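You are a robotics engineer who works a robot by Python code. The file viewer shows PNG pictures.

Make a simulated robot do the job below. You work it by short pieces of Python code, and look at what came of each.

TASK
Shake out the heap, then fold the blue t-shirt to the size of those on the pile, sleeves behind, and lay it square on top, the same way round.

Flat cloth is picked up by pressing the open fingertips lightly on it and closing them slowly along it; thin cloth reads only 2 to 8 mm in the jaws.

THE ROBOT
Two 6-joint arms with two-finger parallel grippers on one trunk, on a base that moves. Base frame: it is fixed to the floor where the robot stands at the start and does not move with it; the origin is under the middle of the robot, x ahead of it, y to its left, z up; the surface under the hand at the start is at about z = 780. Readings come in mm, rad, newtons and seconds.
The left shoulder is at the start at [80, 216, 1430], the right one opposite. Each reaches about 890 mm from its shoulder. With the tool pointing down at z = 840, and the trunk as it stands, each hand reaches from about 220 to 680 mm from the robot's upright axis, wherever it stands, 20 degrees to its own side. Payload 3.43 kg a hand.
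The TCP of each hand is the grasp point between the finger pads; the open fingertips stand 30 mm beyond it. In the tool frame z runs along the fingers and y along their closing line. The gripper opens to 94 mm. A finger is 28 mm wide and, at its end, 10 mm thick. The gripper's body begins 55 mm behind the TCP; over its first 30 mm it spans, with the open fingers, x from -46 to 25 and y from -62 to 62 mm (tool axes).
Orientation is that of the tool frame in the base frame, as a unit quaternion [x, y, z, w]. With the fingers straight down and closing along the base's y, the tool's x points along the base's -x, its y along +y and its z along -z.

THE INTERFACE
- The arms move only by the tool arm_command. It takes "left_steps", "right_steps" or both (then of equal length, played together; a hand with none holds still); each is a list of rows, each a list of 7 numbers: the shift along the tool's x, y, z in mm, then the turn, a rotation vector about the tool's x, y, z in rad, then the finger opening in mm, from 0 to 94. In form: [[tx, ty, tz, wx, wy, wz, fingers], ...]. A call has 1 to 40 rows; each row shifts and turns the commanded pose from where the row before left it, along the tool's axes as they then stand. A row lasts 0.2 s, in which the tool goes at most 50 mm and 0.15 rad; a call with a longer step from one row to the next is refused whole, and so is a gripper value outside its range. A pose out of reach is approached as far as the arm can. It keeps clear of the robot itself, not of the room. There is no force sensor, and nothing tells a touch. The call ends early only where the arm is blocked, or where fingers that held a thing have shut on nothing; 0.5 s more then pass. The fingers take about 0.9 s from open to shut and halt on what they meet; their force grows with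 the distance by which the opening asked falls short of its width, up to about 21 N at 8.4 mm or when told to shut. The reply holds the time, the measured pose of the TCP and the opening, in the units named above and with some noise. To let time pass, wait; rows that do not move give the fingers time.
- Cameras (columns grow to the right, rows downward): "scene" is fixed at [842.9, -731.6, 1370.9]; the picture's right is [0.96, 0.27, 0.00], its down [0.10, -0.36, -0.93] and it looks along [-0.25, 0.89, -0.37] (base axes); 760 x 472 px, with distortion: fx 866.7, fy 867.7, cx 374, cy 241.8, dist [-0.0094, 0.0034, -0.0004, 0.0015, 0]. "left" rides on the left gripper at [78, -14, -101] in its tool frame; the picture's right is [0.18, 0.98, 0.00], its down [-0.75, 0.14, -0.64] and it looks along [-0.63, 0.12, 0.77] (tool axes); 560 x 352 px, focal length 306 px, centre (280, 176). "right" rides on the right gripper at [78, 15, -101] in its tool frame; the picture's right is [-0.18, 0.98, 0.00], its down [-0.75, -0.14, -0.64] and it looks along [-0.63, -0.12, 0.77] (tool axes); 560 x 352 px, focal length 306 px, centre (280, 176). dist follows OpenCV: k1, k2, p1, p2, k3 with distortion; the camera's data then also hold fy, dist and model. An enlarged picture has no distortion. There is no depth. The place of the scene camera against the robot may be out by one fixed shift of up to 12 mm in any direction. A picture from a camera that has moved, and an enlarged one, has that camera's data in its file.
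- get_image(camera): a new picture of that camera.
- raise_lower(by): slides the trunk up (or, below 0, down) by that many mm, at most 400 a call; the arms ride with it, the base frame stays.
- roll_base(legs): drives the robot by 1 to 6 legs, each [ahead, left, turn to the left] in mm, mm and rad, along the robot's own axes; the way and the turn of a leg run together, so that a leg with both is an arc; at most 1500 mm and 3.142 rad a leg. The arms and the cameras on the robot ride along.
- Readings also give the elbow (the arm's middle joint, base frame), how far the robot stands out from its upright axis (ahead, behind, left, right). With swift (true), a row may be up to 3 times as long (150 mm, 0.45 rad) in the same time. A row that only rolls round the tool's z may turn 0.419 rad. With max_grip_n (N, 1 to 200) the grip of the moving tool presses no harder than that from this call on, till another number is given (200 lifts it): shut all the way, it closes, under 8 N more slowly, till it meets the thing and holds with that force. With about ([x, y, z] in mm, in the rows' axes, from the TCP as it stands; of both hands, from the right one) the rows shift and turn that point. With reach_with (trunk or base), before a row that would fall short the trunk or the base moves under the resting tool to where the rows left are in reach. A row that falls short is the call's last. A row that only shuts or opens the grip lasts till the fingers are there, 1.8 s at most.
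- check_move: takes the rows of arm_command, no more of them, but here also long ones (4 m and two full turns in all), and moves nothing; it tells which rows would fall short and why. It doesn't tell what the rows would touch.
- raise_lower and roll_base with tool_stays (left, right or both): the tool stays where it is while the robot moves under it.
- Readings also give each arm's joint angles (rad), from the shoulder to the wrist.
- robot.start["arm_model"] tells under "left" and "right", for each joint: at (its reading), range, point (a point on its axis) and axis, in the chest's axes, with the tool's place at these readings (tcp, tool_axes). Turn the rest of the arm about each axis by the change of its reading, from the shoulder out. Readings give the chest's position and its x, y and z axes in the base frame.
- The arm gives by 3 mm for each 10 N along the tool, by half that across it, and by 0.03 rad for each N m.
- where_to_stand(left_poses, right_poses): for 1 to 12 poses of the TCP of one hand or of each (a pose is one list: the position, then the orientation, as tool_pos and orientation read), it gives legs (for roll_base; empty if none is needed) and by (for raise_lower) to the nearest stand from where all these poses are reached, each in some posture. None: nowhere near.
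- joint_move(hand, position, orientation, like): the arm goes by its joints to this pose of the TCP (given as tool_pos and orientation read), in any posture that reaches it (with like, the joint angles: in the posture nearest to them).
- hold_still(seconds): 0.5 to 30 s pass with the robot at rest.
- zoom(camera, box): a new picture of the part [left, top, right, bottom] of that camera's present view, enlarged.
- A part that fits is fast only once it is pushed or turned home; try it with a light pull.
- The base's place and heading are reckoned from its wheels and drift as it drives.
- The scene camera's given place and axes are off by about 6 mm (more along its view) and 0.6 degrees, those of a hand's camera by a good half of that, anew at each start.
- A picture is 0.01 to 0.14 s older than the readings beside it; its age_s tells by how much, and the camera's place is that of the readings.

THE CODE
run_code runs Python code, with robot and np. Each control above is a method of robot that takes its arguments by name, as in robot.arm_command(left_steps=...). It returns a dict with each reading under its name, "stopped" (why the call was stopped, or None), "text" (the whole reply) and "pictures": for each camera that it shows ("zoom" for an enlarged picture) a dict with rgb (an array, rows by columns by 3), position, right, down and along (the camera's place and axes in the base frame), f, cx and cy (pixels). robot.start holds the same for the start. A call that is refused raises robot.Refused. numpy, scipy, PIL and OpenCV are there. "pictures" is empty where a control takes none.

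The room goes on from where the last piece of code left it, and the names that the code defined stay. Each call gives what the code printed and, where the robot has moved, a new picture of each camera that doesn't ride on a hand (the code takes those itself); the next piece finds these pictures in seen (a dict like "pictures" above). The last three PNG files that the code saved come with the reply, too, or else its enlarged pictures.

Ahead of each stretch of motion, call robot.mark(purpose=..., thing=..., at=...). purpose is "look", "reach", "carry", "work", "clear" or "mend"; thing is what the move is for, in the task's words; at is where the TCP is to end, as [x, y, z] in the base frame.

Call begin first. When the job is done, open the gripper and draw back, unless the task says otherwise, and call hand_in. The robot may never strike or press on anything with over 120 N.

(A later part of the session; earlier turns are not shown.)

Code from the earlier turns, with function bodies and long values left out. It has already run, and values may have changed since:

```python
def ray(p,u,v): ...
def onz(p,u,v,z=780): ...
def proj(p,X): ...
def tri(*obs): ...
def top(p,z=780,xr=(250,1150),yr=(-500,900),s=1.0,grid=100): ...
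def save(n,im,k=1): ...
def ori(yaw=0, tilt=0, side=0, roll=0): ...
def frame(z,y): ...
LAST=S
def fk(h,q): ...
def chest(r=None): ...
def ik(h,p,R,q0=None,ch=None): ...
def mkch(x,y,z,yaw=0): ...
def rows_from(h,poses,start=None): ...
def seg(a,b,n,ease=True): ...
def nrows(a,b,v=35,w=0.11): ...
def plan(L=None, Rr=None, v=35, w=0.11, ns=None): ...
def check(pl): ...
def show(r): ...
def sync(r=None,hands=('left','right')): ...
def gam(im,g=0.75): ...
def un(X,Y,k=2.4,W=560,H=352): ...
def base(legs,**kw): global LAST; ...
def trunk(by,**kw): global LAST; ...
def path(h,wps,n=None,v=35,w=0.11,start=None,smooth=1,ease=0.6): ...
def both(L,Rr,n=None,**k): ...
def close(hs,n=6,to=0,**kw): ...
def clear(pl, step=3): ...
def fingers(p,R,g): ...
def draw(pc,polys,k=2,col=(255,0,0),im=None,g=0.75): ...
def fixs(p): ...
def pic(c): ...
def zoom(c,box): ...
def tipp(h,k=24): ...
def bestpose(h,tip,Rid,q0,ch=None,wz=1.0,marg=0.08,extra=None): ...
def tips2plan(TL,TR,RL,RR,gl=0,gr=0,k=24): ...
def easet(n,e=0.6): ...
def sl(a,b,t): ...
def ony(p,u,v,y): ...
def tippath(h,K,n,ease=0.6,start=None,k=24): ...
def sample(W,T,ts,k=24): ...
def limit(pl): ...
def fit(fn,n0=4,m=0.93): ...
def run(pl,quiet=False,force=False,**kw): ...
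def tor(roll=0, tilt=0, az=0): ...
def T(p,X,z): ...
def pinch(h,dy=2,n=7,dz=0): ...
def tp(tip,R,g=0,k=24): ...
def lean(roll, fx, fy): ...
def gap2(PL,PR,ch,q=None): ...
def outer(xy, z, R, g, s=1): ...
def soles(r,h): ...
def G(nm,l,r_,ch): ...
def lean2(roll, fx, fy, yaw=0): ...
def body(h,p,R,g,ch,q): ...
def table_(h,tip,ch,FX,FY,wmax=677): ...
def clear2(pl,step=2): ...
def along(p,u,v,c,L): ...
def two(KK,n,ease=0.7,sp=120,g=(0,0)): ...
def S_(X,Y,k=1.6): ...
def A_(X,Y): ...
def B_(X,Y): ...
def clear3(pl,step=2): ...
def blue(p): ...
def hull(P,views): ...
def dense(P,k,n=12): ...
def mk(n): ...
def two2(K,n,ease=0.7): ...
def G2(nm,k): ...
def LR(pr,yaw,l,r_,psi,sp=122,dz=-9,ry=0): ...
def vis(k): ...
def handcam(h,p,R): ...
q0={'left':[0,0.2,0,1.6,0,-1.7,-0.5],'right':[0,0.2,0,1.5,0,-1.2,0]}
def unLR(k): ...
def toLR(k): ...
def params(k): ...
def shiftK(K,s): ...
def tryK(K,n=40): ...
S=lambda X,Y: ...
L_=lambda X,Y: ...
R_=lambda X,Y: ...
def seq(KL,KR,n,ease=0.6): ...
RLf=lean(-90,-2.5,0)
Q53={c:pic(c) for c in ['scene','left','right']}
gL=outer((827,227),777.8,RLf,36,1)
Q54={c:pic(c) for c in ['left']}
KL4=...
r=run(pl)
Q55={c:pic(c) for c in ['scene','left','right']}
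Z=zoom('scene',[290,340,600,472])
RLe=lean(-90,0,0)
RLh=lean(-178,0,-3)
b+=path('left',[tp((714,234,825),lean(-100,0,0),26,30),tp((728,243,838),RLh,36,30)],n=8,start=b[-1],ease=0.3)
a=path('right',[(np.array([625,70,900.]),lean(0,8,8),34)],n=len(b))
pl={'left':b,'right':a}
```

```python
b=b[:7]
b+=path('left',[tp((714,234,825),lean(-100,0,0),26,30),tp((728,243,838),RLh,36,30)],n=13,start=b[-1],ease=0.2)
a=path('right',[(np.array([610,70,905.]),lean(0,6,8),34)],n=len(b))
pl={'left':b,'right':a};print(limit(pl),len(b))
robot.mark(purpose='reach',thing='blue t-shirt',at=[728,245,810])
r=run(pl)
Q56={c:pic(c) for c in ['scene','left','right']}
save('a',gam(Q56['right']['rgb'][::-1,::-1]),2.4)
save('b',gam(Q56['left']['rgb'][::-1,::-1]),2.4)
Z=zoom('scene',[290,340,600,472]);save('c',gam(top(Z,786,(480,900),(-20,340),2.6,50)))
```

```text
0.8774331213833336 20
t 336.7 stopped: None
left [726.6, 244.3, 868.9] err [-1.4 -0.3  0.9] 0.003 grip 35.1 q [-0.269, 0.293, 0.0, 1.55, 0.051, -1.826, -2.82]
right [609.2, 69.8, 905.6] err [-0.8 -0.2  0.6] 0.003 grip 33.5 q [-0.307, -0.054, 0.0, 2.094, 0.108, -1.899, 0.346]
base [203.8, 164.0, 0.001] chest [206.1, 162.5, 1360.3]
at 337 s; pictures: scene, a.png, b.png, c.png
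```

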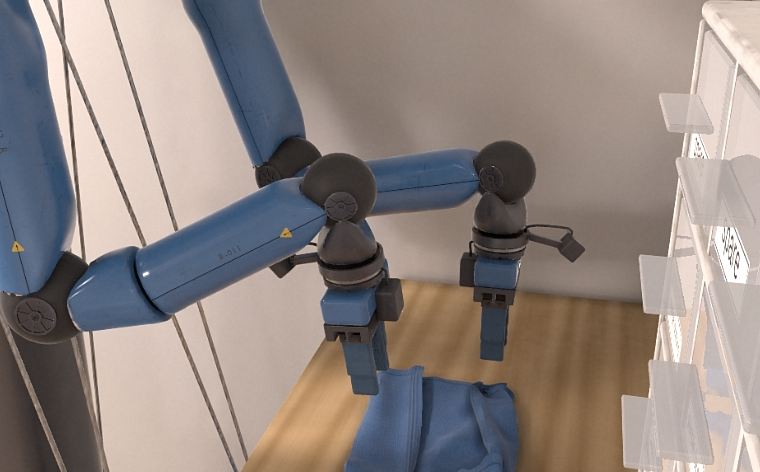

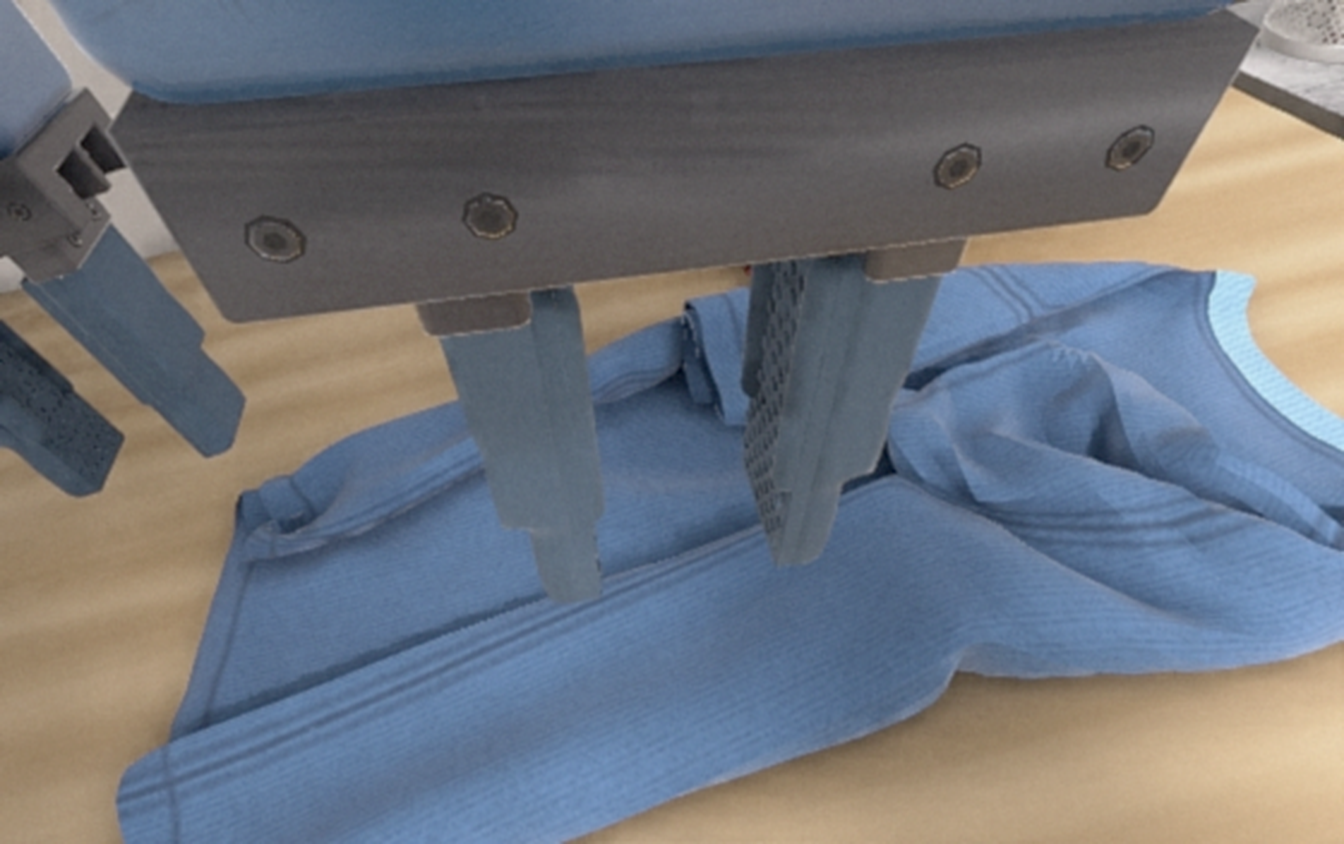

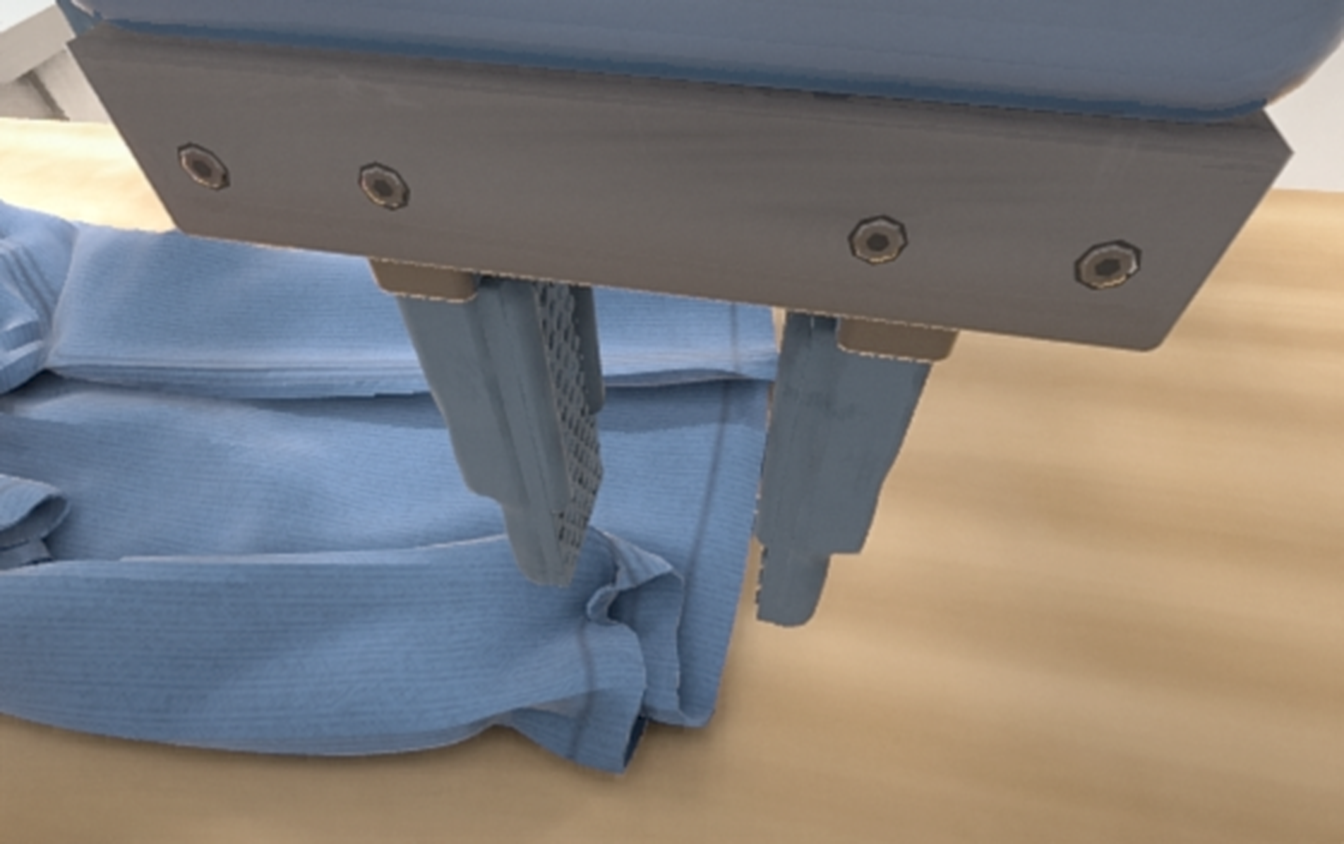

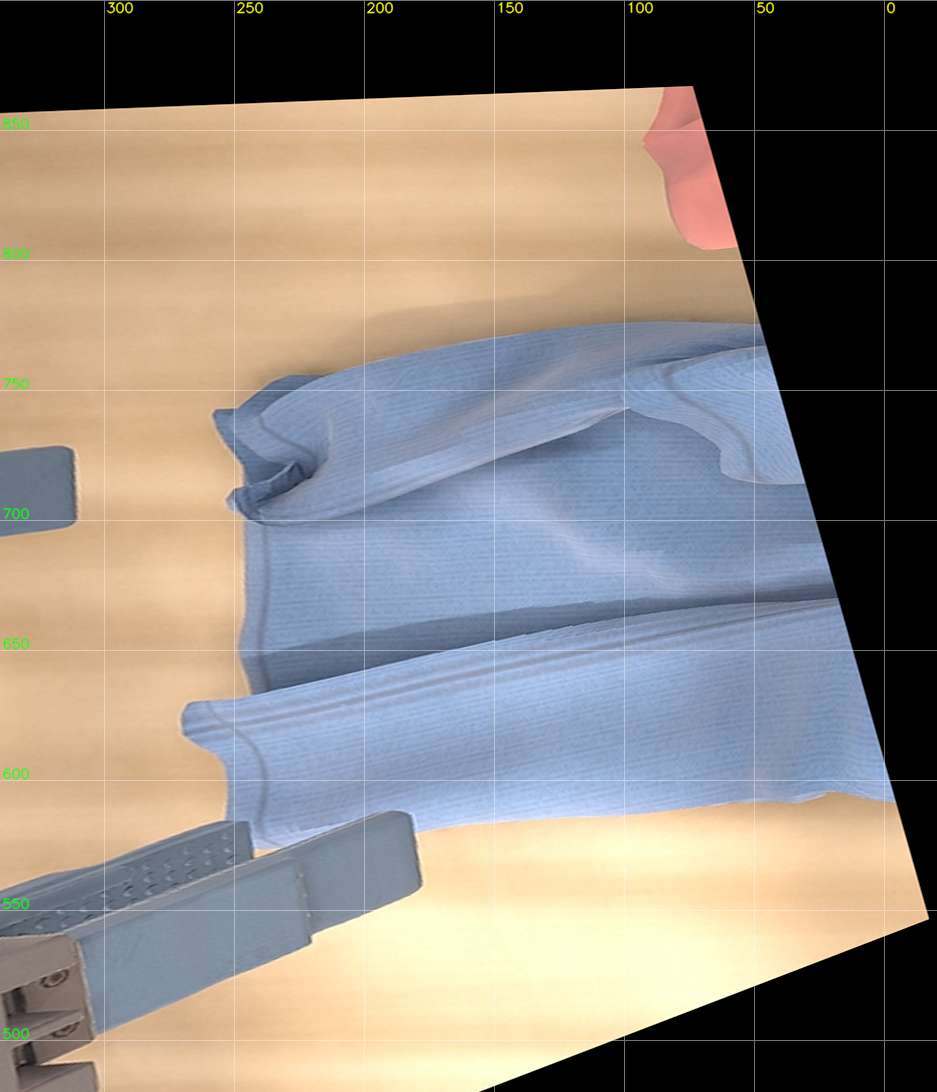

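```python
save('a',gam(top(Q56['left'],788,(560,800),(100,300),4.5,20)))
save('b',gam(top(Q56['right'],788,(540,820),(-220,300),2.4,50)))
```

```text
at 337 s; pictures: a.png, b.png
```

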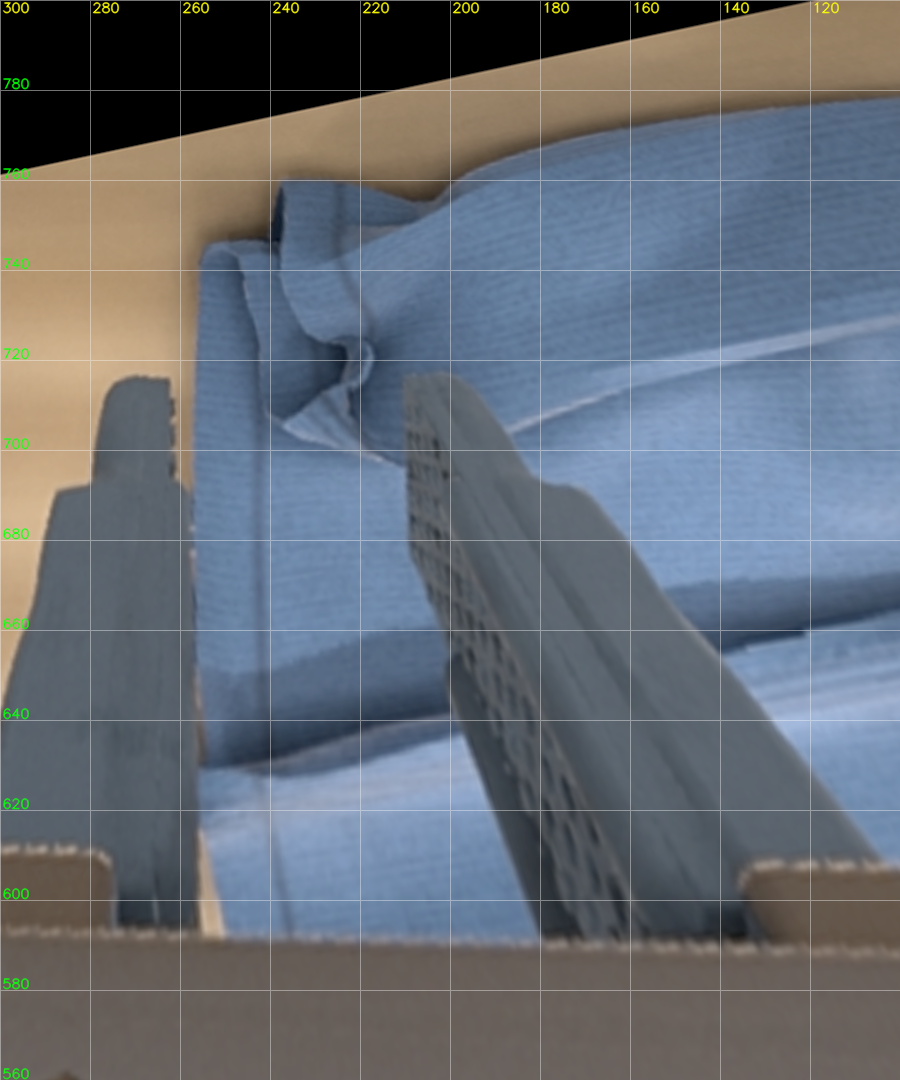

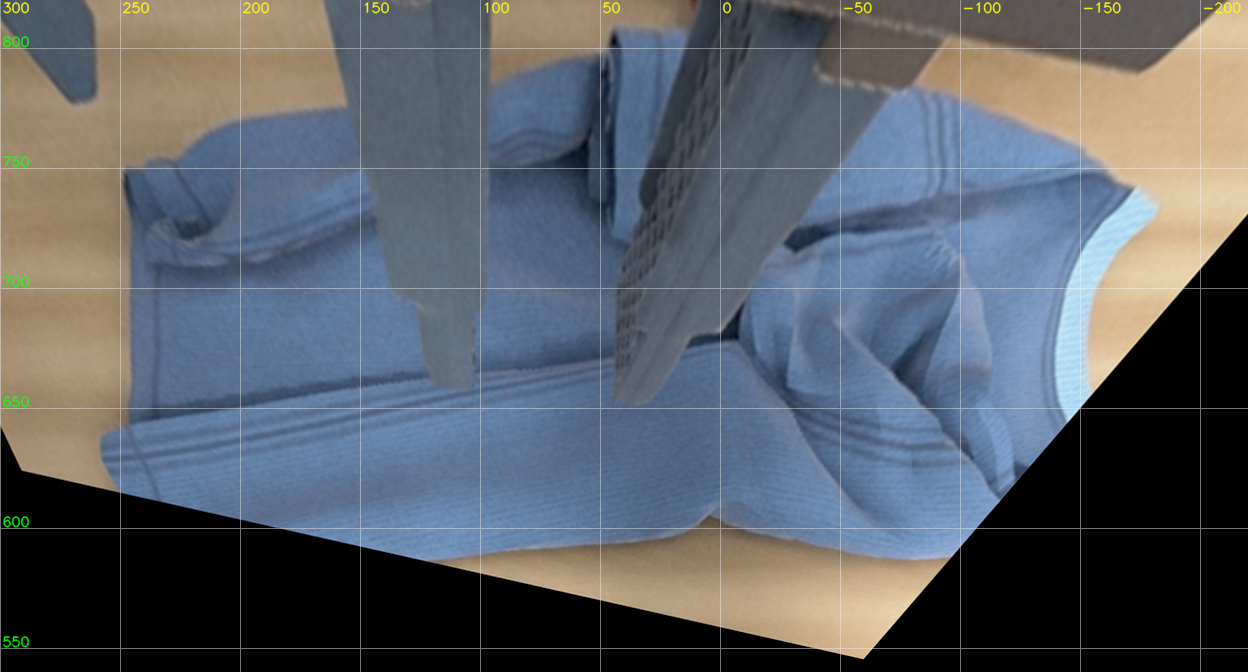

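```python
RLh=lean(-178,0,-4.5);gL=outer((729,262),777.5,RLh,52,-1)
robot.mark(purpose='reach',thing='blue t-shirt',at=[float(v) for v in gL[0]])
r=run({'left':path('left',[(gL[0]+[0,0,25],RLh,52),gL],n=6)});soles(r,'left')
r=run({'left':pinch('left',dy=22,n=9,dz=-2)});soles(r,'left')
Q57={c:pic(c) for c in ['left','right']}
save('b',gam(Q57['left']['rgb'][::-1,::-1]),2.4)
save('a',gam(Q57['right']['rgb'][::-1,::-1]),2.4)
tL=tipp('left',30);print(tL)
RRh=lean(0,0,-4.5);gR=outer((604,264),777.5,RRh,40,1)
q0['left']=np.array(LAST['left_joint angles'])
for roll,fx,fy in [(-172,0,-30),(-168,0,-35),(-165,-8,-35),(-165,-10,-40)]:
    G2(str((roll,fx,fy)),(tp(tL+[0,3,12],lean2(roll,fx,fy),0,30),gR))
```

```text
t 338.2 stopped: None
left [728.9, 238.1, 812.4] err [-1.  -0.3  2.6] 0.006 grip 50.2 q [-0.269, 0.288, 0.0, 1.377, 0.079, -1.639, -2.829]
right [609.2, 69.8, 905.8] err [-0.8 -0.2  0.8] 0.003 grip 33.5 q [-0.307, -0.052, 0.0, 2.094, 0.108, -1.899, 0.346]
base [203.8, 164.0, 0.001] chest [205.7, 162.5, 1360.5]
left +y sole [730.  206.7 784.9] -y sole [728.1 264.6 780.1]
t 340.5 stopped: None
left [729.8, 217.4, 813.4] err [-0.9  0.9  3.8] 0.013 grip 7.7 q [-0.312, 0.305, 0.0, 1.354, 0.073, -1.625, -2.789]
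right [608.5, 70.2, 905.7] err [-1.5  0.2  0.7] 0.003 grip 33.5 q [-0.307, -0.054, 0.0, 2.094, 0.108, -1.899, 0.347]
base [203.7, 164.0, 0.001] chest [205.2, 162.7, 1360.3]
left +y sole [730.4 207.1 784.1] -y sole [729.9 222.8 782.9]
[730.67517584 214.17711815 779.65579893]
(-172, 0, -30) gap  -8 xmax  840 zminL  837 zminR  858 yminR -101 err 0.0 0.0 wd 577 568 [-0.09  0.26  0.    1.35  0.52 -1.56 -2.9 ] [-0.78  0.26  0.    1.4  -0.06 -1.72  0.77]
(-168, 0, -35) gap   6 xmax  838 zminL  829 zminR  858 yminR -101 err 0.0 0.0 wd 583 568 [-0.05  0.26  0.    1.32  0.61 -1.54 -2.88] [-0.78  0.26  0.    1.4  -0.06 -1.72  0.77]
(-165, -8, -35) gap   5 xmax  855 zminL  828 zminR  858 yminR -101 err 0.0 0.0 wd 610 568 [-0.05  0.36  0.    1.16  0.61 -1.64 -2.86] [-0.78  0.26  0.    1.4  -0.06 -1.72  0.77]
(-165, -10, -40) gap  15 xmax  859 zminL  819 zminR  858 yminR -101 err 0.0 0.0 wd 624 568 [-0.02  0.4   0.    1.06  0.69 -1.64 -2.93] [-0.78  0.26  0.    1.4  -0.06 -1.72  0.77]
at 341 s; pictures: scene, b.png, a.png
```

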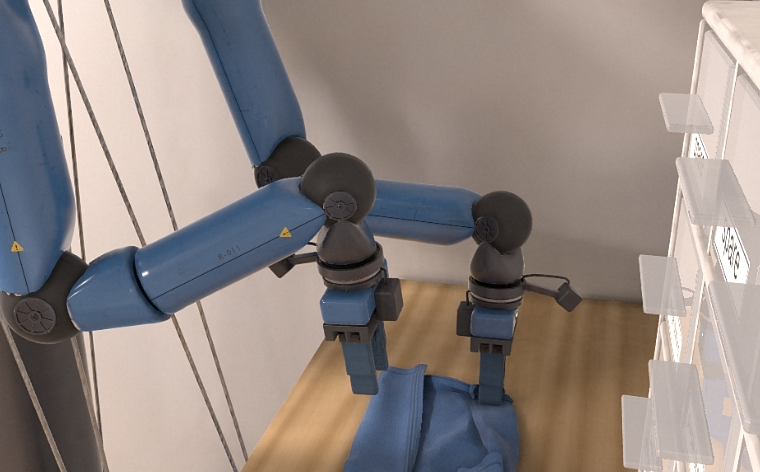

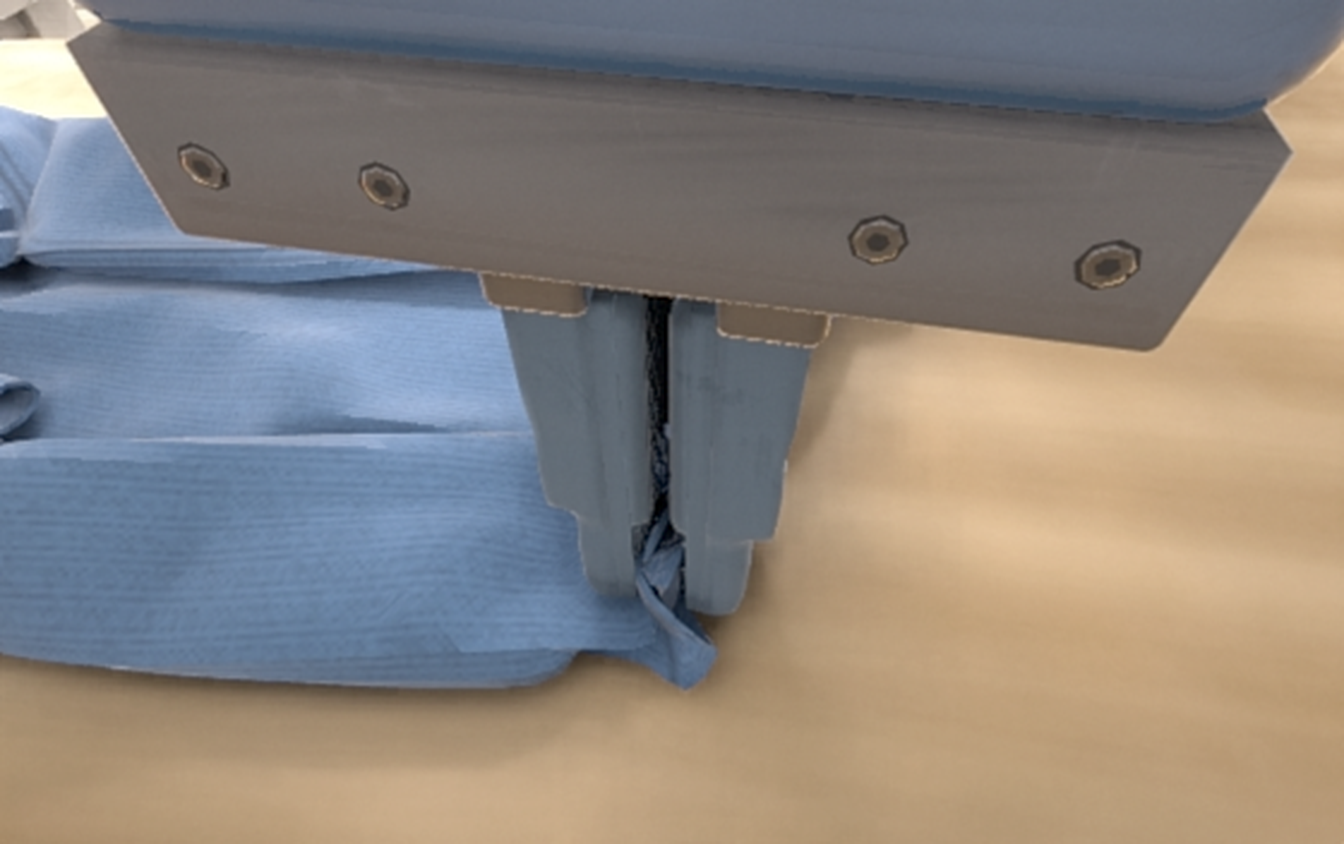

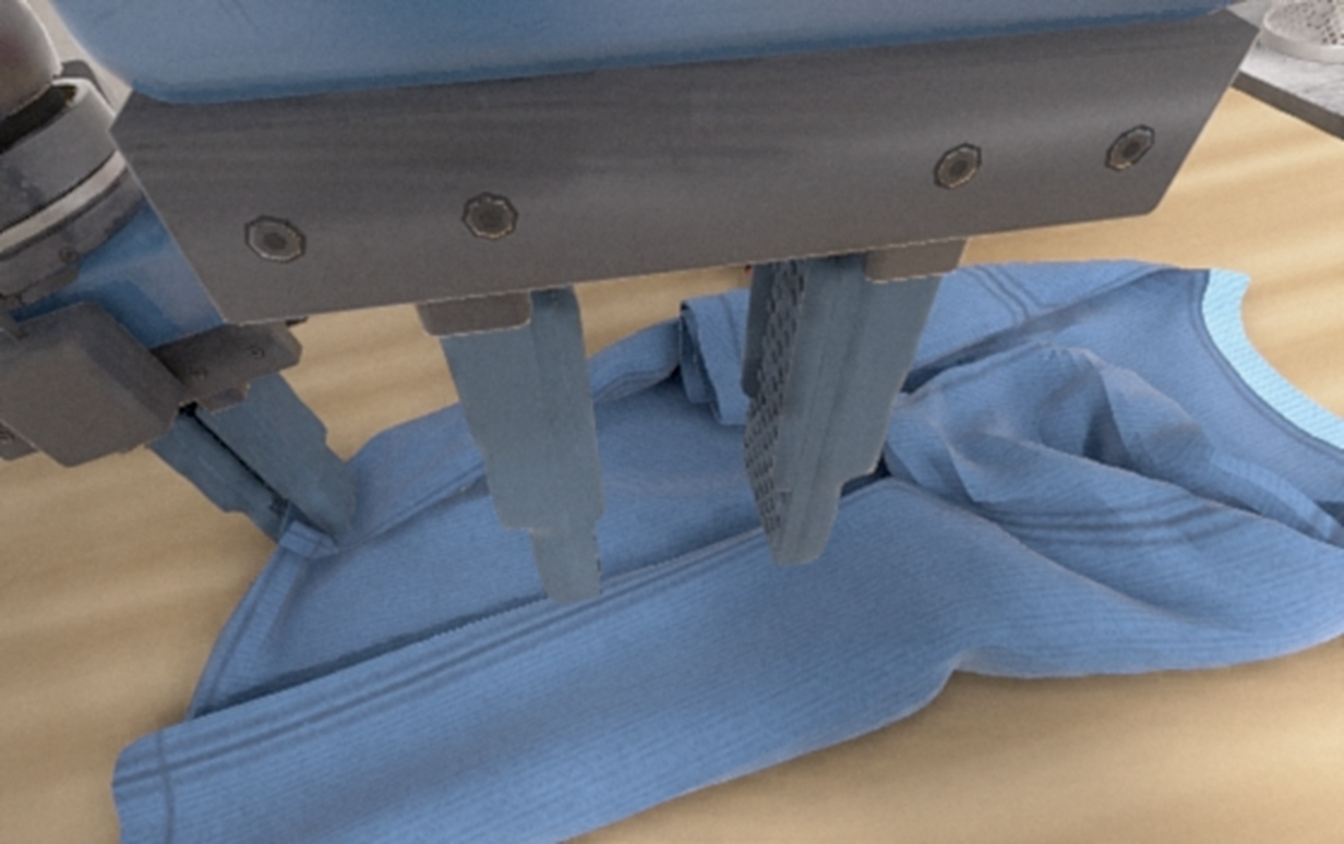

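```python
for rfx in (0,4):
  RRh=lean2(0,rfx,-4.5);gR=outer((606,263),777.5,RRh,42,1)
  for roll,fx,fy,dz in [(-165,0,-42,16),(-162,0,-47,20),(-160,5,-50,22),(-162,-8,-47,20)]:
    k=(tp(tL+[0,5,dz],lean2(roll,fx,fy),0,30),gR);G2(str((rfx,roll,fx,fy)),k)
    A=body('left',*k[0][:2],8,chest(),q0['left']);print('    ymax',(A[2][:,1]+A[3]).max().round())
```

```text
(0, -165, 0, -42) gap  28 xmax  836 zminL  820 zminR  858 yminR -101 err 0.0 0.0 wd 592 568 [ 0.    0.26  0.    1.27  0.73 -1.54 -2.9 ] [-0.78  0.26  0.    1.4  -0.06 -1.72  0.77]
    ymax 426.0
(0, -162, 0, -47) gap  37 xmax  834 zminL  815 zminR  858 yminR -101 err 0.0 0.0 wd 599 568 [ 0.03  0.27  0.    1.23  0.82 -1.54 -2.9 ] [-0.78  0.26  0.    1.4  -0.06 -1.72  0.77]
    ymax 439.0
(0, -160, 5, -50) gap  30 xmax  820 zminL  811 zminR  858 yminR -101 err 0.0 0.0 wd 589 568 [ 0.05  0.21  0.    1.28  0.88 -1.47 -2.88] [-0.78  0.26  0.    1.4  -0.06 -1.72  0.77]
    ymax 446.0
(0, -162, -8, -47) gap  34 xmax  853 zminL  815 zminR  858 yminR -101 err 0.0 0.0 wd 625 568 [ 0.03  0.38  0.    1.06  0.81 -1.64 -2.94] [-0.78  0.26  0.    1.4  -0.06 -1.72  0.77]
    ymax 437.0
(4, -165, 0, -42) gap  26 xmax  836 zminL  820 zminR  857 yminR -101 err 0.0 0.0 wd 592 559 [ 0.    0.26  0.    1.27  0.73 -1.54 -2.9 ] [-0.8   0.23  0.    1.45 -0.1  -1.69  0.78]
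    ymax 426.0
(4, -162, 0, -47) gap  37 xmax  834 zminL  815 zminR  857 yminR -101 err 0.0 0.0 wd 599 559 [ 0.03  0.27  0.    1.23  0.82 -1.54 -2.9 ] [-0.8   0.23  0.    1.45 -0.1  -1.69  0.78]
    ymax 439.0
(4, -160, 5, -50) gap  36 xmax  820 zminL  811 zminR  857 yminR -101 err 0.0 0.0 wd 589 559 [ 0.05  0.21  0.    1.28  0.88 -1.47 -2.88] [-0.8   0.23  0.    1.45 -0.1  -1.69  0.78]
    ymax 446.0
(4, -162, -8, -47) gap  32 xmax  853 zminL  815 zminR  857 yminR -101 err 0.0 0.0 wd 625 559 [ 0.03  0.38  0.    1.06  0.81 -1.64 -2.94] [-0.8   0.23  0.    1.45 -0.1  -1.69  0.78]
    ymax 437.0
at 341 s; pictures: none, as the robot has not moved
```

```python
RRh=lean2(0,1,-4.5);gR=outer((606,263),777.5,RRh,42,1)
kL=tp(tL+[0,6,15],lean2(-165,0,-43),0,30)
KLa=[tp(tL+[0,2,9],lean2(-172,0,-22),0,30),tp(tL+[0,5,14],lean2(-166,0,-40),0,30),kL]
KRa=[(np.array([609,115,895.]),lean(0,5,6),38),(np.array([607,190,868.]),lean(0,3,2),42),(gR[0]+[0,-4,36],RRh,42)]
pl=fit(lambda n:seq(KLa,KRa,n),n0=10);print(len(pl['left']));clear2(pl,1)
robot.mark(purpose='reach',thing='blue t-shirt',at=[float(v) for v in gR[0]])
r=run(pl)
Q58={c:pic(c) for c in ['left','right']}
save('a',gam(Q58['right']['rgb'][::-1,::-1]),2.4)
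save('b',gam(top(Q58['right'],788,(540,760),(140,320),4.5,20)))
save('c',gam(Q58['left']['rgb'][::-1,::-1]),2.4)
```

```text
10
gaps [ 96.  99. 102. 104.  97.  88.  77.  56.  37.  25.  25.] xmax 842 ymin -101 err 0.0 0.0 wdL 594
t 343.0 stopped: None
left [729.9, 241.3, 817.6] err [-0.8  0.7  1. ] 0.004 grip 6.7 q [0.01, 0.253, 0.0, 1.272, 0.75, -1.541, -2.918]
right [604.4, 240.3, 845.9] err [-1.1 -0.1  0.5] 0.005 grip 42.5 q [-0.782, 0.244, 0.0, 1.546, -0.073, -1.829, 0.761]
base [203.8, 164.0, 0.001] chest [206.5, 162.7, 1360.3]
at 343 s; pictures: scene, a.png, b.png, c.png
```

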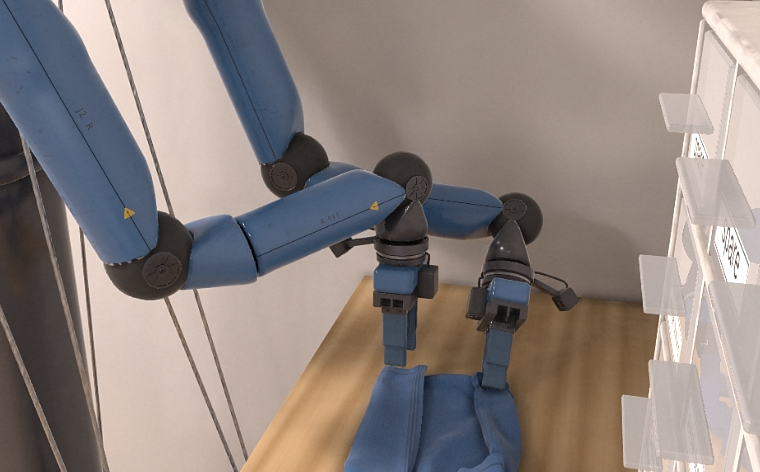

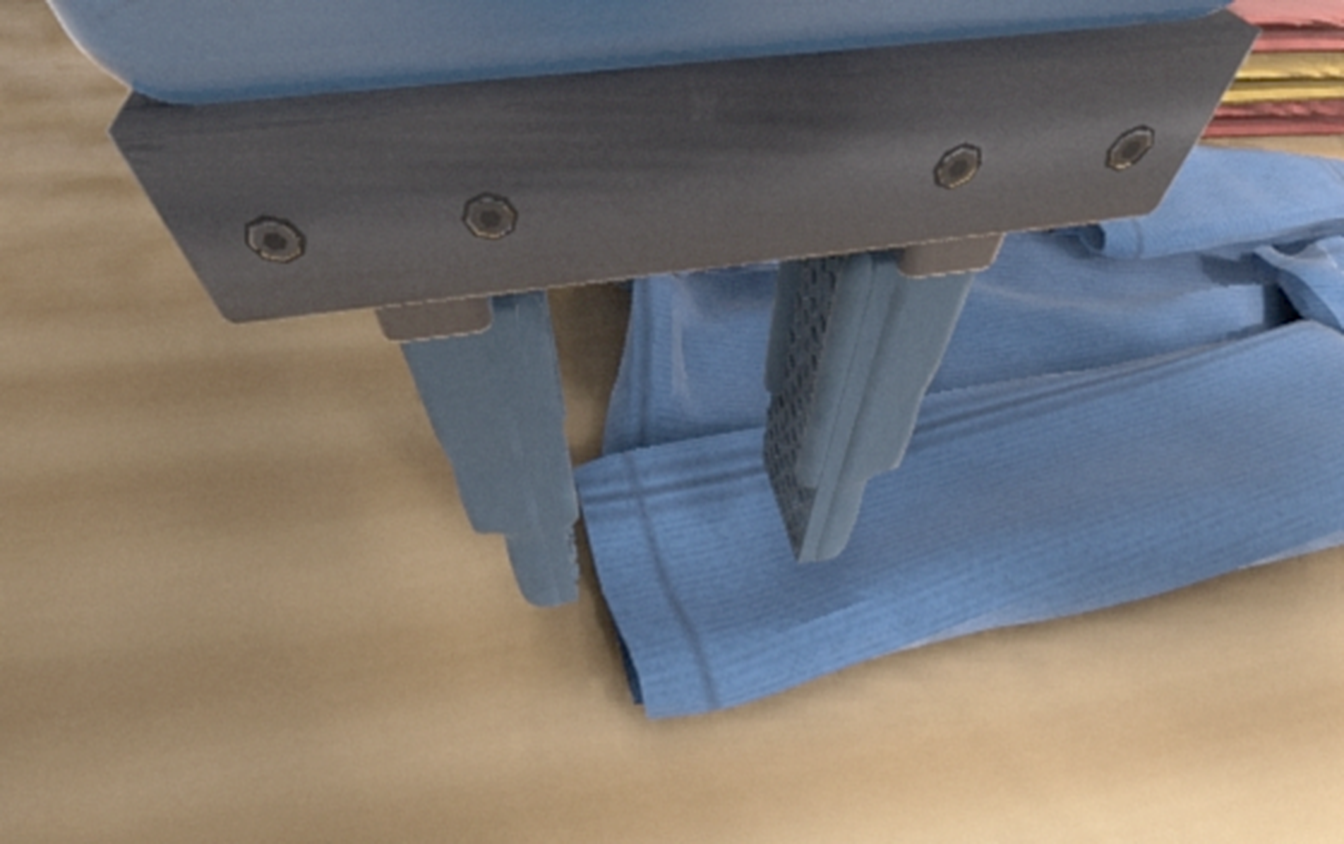

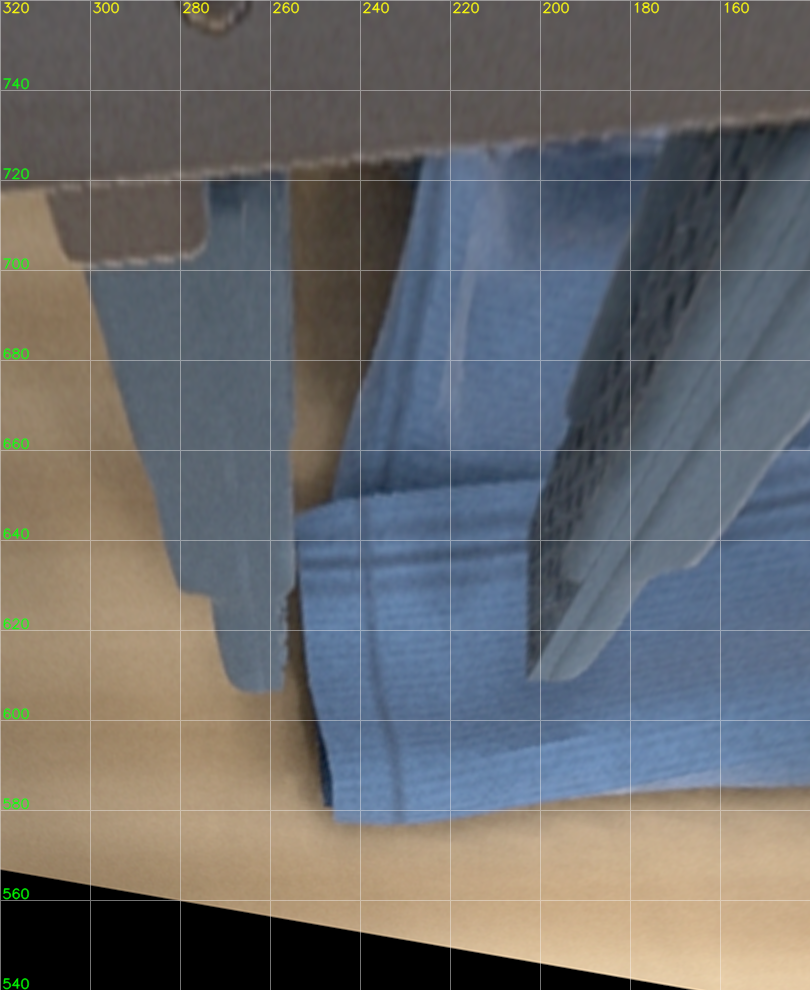

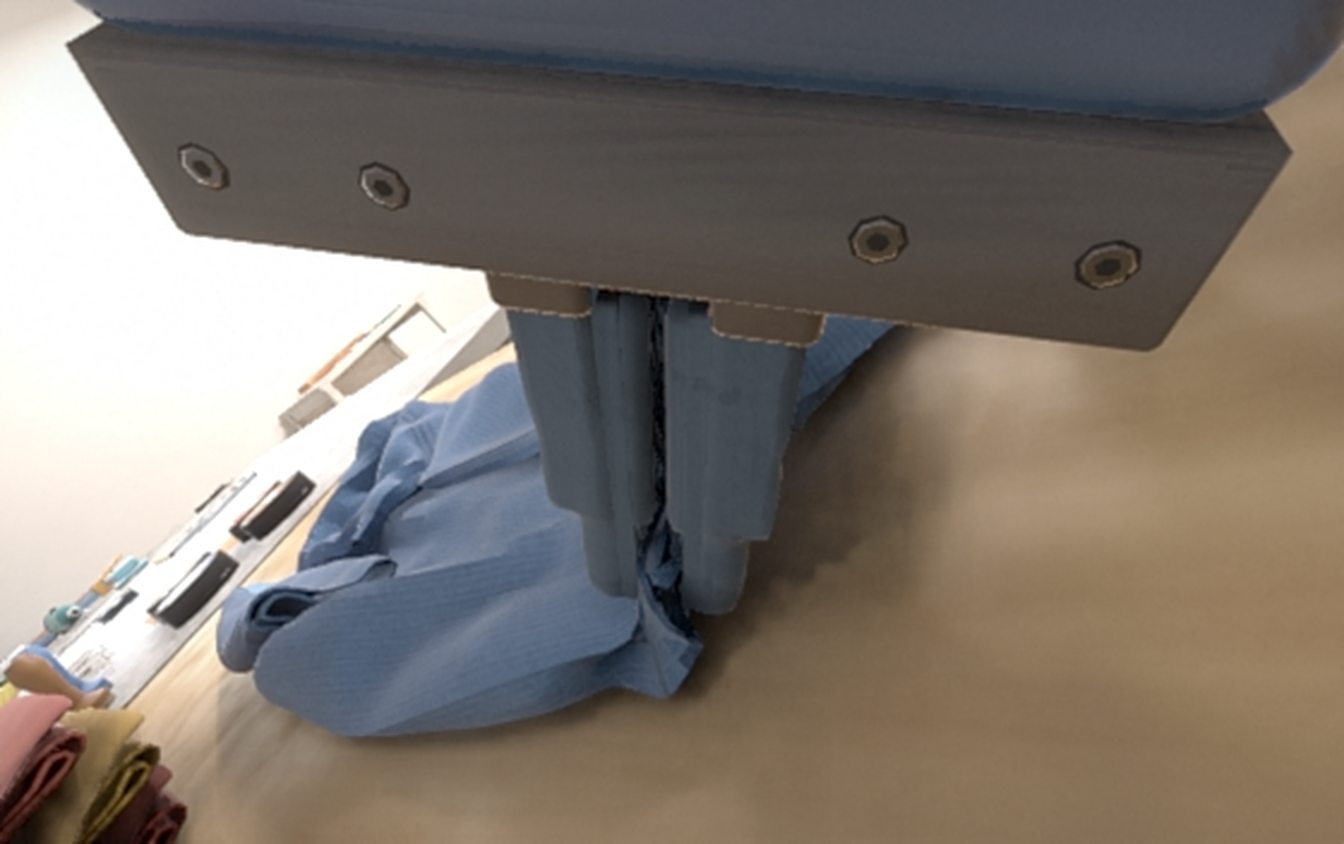

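```python
gR=outer((607,258),777.5,RRh,42,1)
robot.mark(purpose='reach',thing='blue t-shirt',at=[float(v) for v in gR[0]])
r=run({'right':path('right',[gR],n=5)});soles(r,'right')
r=run({'right':pinch('right',dy=-17,n=8,dz=-1.5)});soles(r,'right')
Q59={c:pic(c) for c in ['left','right']}
save('a',gam(Q59['right']['rgb'][::-1,::-1]),2.4)
tR=tipp('right',30);tL=tipp('left',30);print(tR,tL)
q0['left']=np.array(LAST['left_joint angles']);q0['right']=np.array(LAST['right_joint angles'])
```

```text
t 344.3 stopped: None
left [729.2, 241.0, 817.8] err [-1.5  0.4  1.2] 0.005 grip 6.7 q [0.01, 0.253, 0.0, 1.272, 0.749, -1.541, -2.918]
right [605.7, 239.8, 812.3] err [-0.8  0.4  2.9] 0.005 grip 42.7 q [-0.778, 0.241, 0.0, 1.443, -0.072, -1.723, 0.764]
base [203.8, 163.9, 0.001] chest [205.6, 162.4, 1360.5]
right +y sole [606.4 262.8 780.5] -y sole [606.3 212.2 784.3]
t 346.4 stopped: None
left [729.3, 241.3, 817.7] err [-1.4  0.7  1.1] 0.005 grip 6.7 q [0.01, 0.253, 0.0, 1.272, 0.749, -1.541, -2.918]
right [606.4, 224.6, 813.4] err [-0.1  2.1  4.1] 0.007 grip 7.6 q [-0.752, 0.211, 0.0, 1.487, -0.075, -1.735, 0.737]
base [203.8, 164.0, 0.001] chest [205.7, 162.7, 1360.3]
right +y sole [607.1 230.  782.9] -y sole [607.1 214.5 784.1]
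[607.         220.11714132 779.37374112] [730.67517584 220.17711815 794.65579893]
at 346 s; pictures: scene, a.png
```

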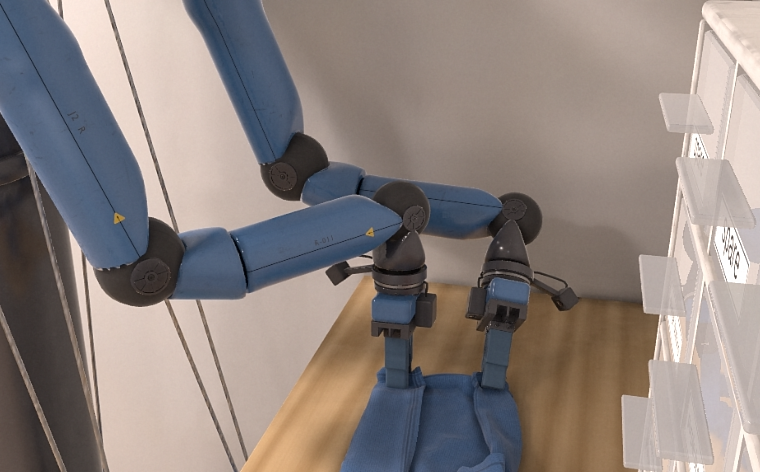

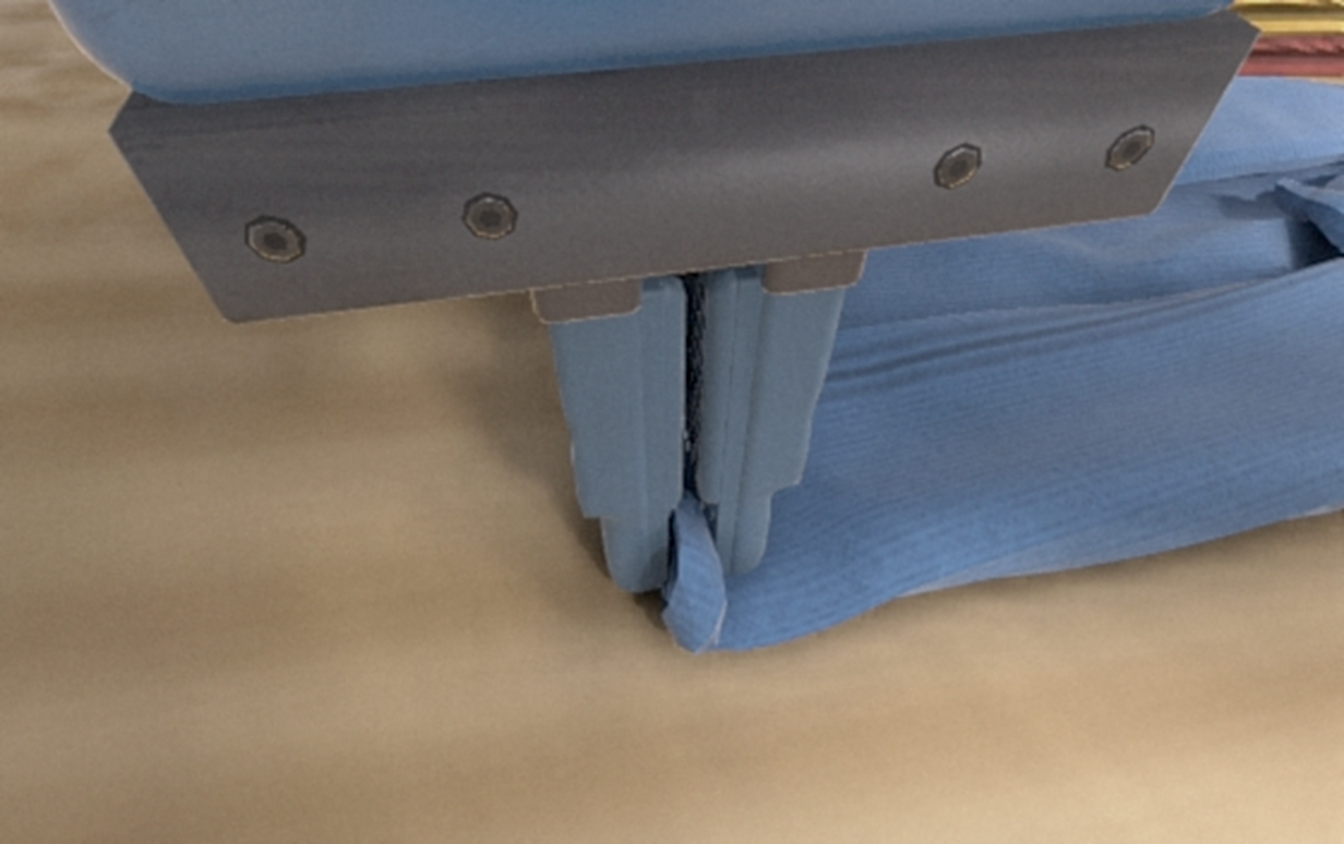

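```python
KA=[LR((608,214,815),0,(0,-38),(2,-1),13,sp=124,dz=6),LR((609,192,868),0,(5,-30),(8,8),10,sp=125,dz=0),LR((611,152,912),0,(12,-22),(16,16),7,sp=125,dz=0)]
for k in KA: G2('a',k)
KB=[LR((613,-40,902),0,(12,-14),(18,14),2,sp=125,dz=0),LR((615,-98,858),-1,(8,-10),(14,14),0,sp=125,dz=0),LR((616,-124,808),-2,(5,-8),(11,11),0,sp=125,dz=0)]
for k in shiftK(KB,(2,-124,0)): G2('b',k)
print(tryK(KA+shiftK(KB,(2,-124,0))))
```

```text
a        gap  47 xmax  838 zminL  853 zminR  897 yminR -101 err 0.0 0.0 wd 570 519 [-0.04  0.25  0.    1.39  0.66 -1.6  -2.83] [-0.71  0.17  0.    1.64 -0.04 -1.8   0.7 ]
a        gap  47 xmax  829 zminL  913 zminR  941 yminR -101 err 0.0 0.0 wd 521 446 [-0.16  0.23  0.    1.63  0.5  -1.66 -2.69] [-0.63  0.05  0.    1.94  0.03 -1.8   0.65]
a        gap  47 xmax  814 zminL  965 zminR  948 yminR -101 err 0.0 0.0 wd 486 378 [-0.33  0.24  0.    1.79  0.28 -1.69 -2.56] [-0.5  -0.08  0.    2.2   0.1  -1.73  0.58]
b        gap  39 xmax  816 zminL  966 zminR  949 yminR -110 err 0.0 0.0 wd 523 360 [-0.53  0.35  0.    1.62  0.1  -1.67 -2.52] [-0.32 -0.18  0.    2.26  0.12 -1.7   0.4 ]
b        gap  47 xmax  830 zminL  929 zminR  921 yminR -105 err 0.0 0.0 wd 591 391 [-0.64  0.5   0.    1.28  0.06 -1.56 -2.5 ] [-0.1  -0.21  0.    2.15  0.21 -1.67  0.19]
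b        gap  43 xmax  839 zminL  882 zminR  876 yminR -103 err 0.0 0.0 wd 642 432 [-0.67  0.62  0.    0.92  0.06 -1.39 -2.5 ] [-0.04 -0.2   0.    2.    0.17 -1.59  0.11]
every row is in reach
at 346 s; pictures: scene
```

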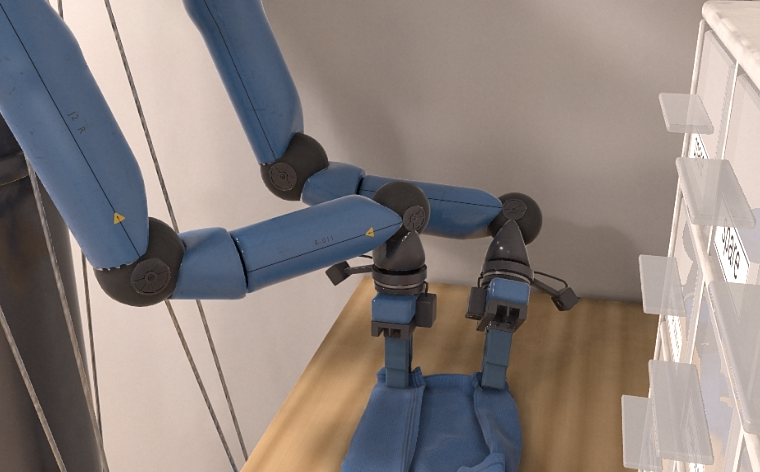

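```python
pl=fit(lambda n:two2(KA,n,0.6),n0=9);print(len(pl['left']))
robot.mark(purpose='work',thing='blue t-shirt',at=[616,-128,838])
r=run(pl)
Q60={c:pic(c) for c in ['left','right']}
Z=zoom('scene',[320,260,580,472]);save('a',gam(Z['rgb']),1.6)
save('b',gam(Q60['left']['rgb'][::-1,::-1]),2)
save('c',gam(Q60['right']['rgb'][::-1,::-1]),2)
```

```text
9
t 348.6 stopped: None
left [728.1, 163.8, 939.5] err [-1.7  0.8  0.3] 0.006 grip 6.7 q [-0.33, 0.236, 0.0, 1.798, 0.288, -1.688, -2.564]
right [602.0, 144.5, 940.8] err [-0.7  0.4  1.1] 0.004 grip 6.5 q [-0.508, -0.082, 0.0, 2.203, 0.101, -1.742, 0.579]
base [203.7, 164.0, 0.001] chest [206.2, 162.3, 1360.3]
at 349 s; pictures: scene, a.png, b.png, c.png
```

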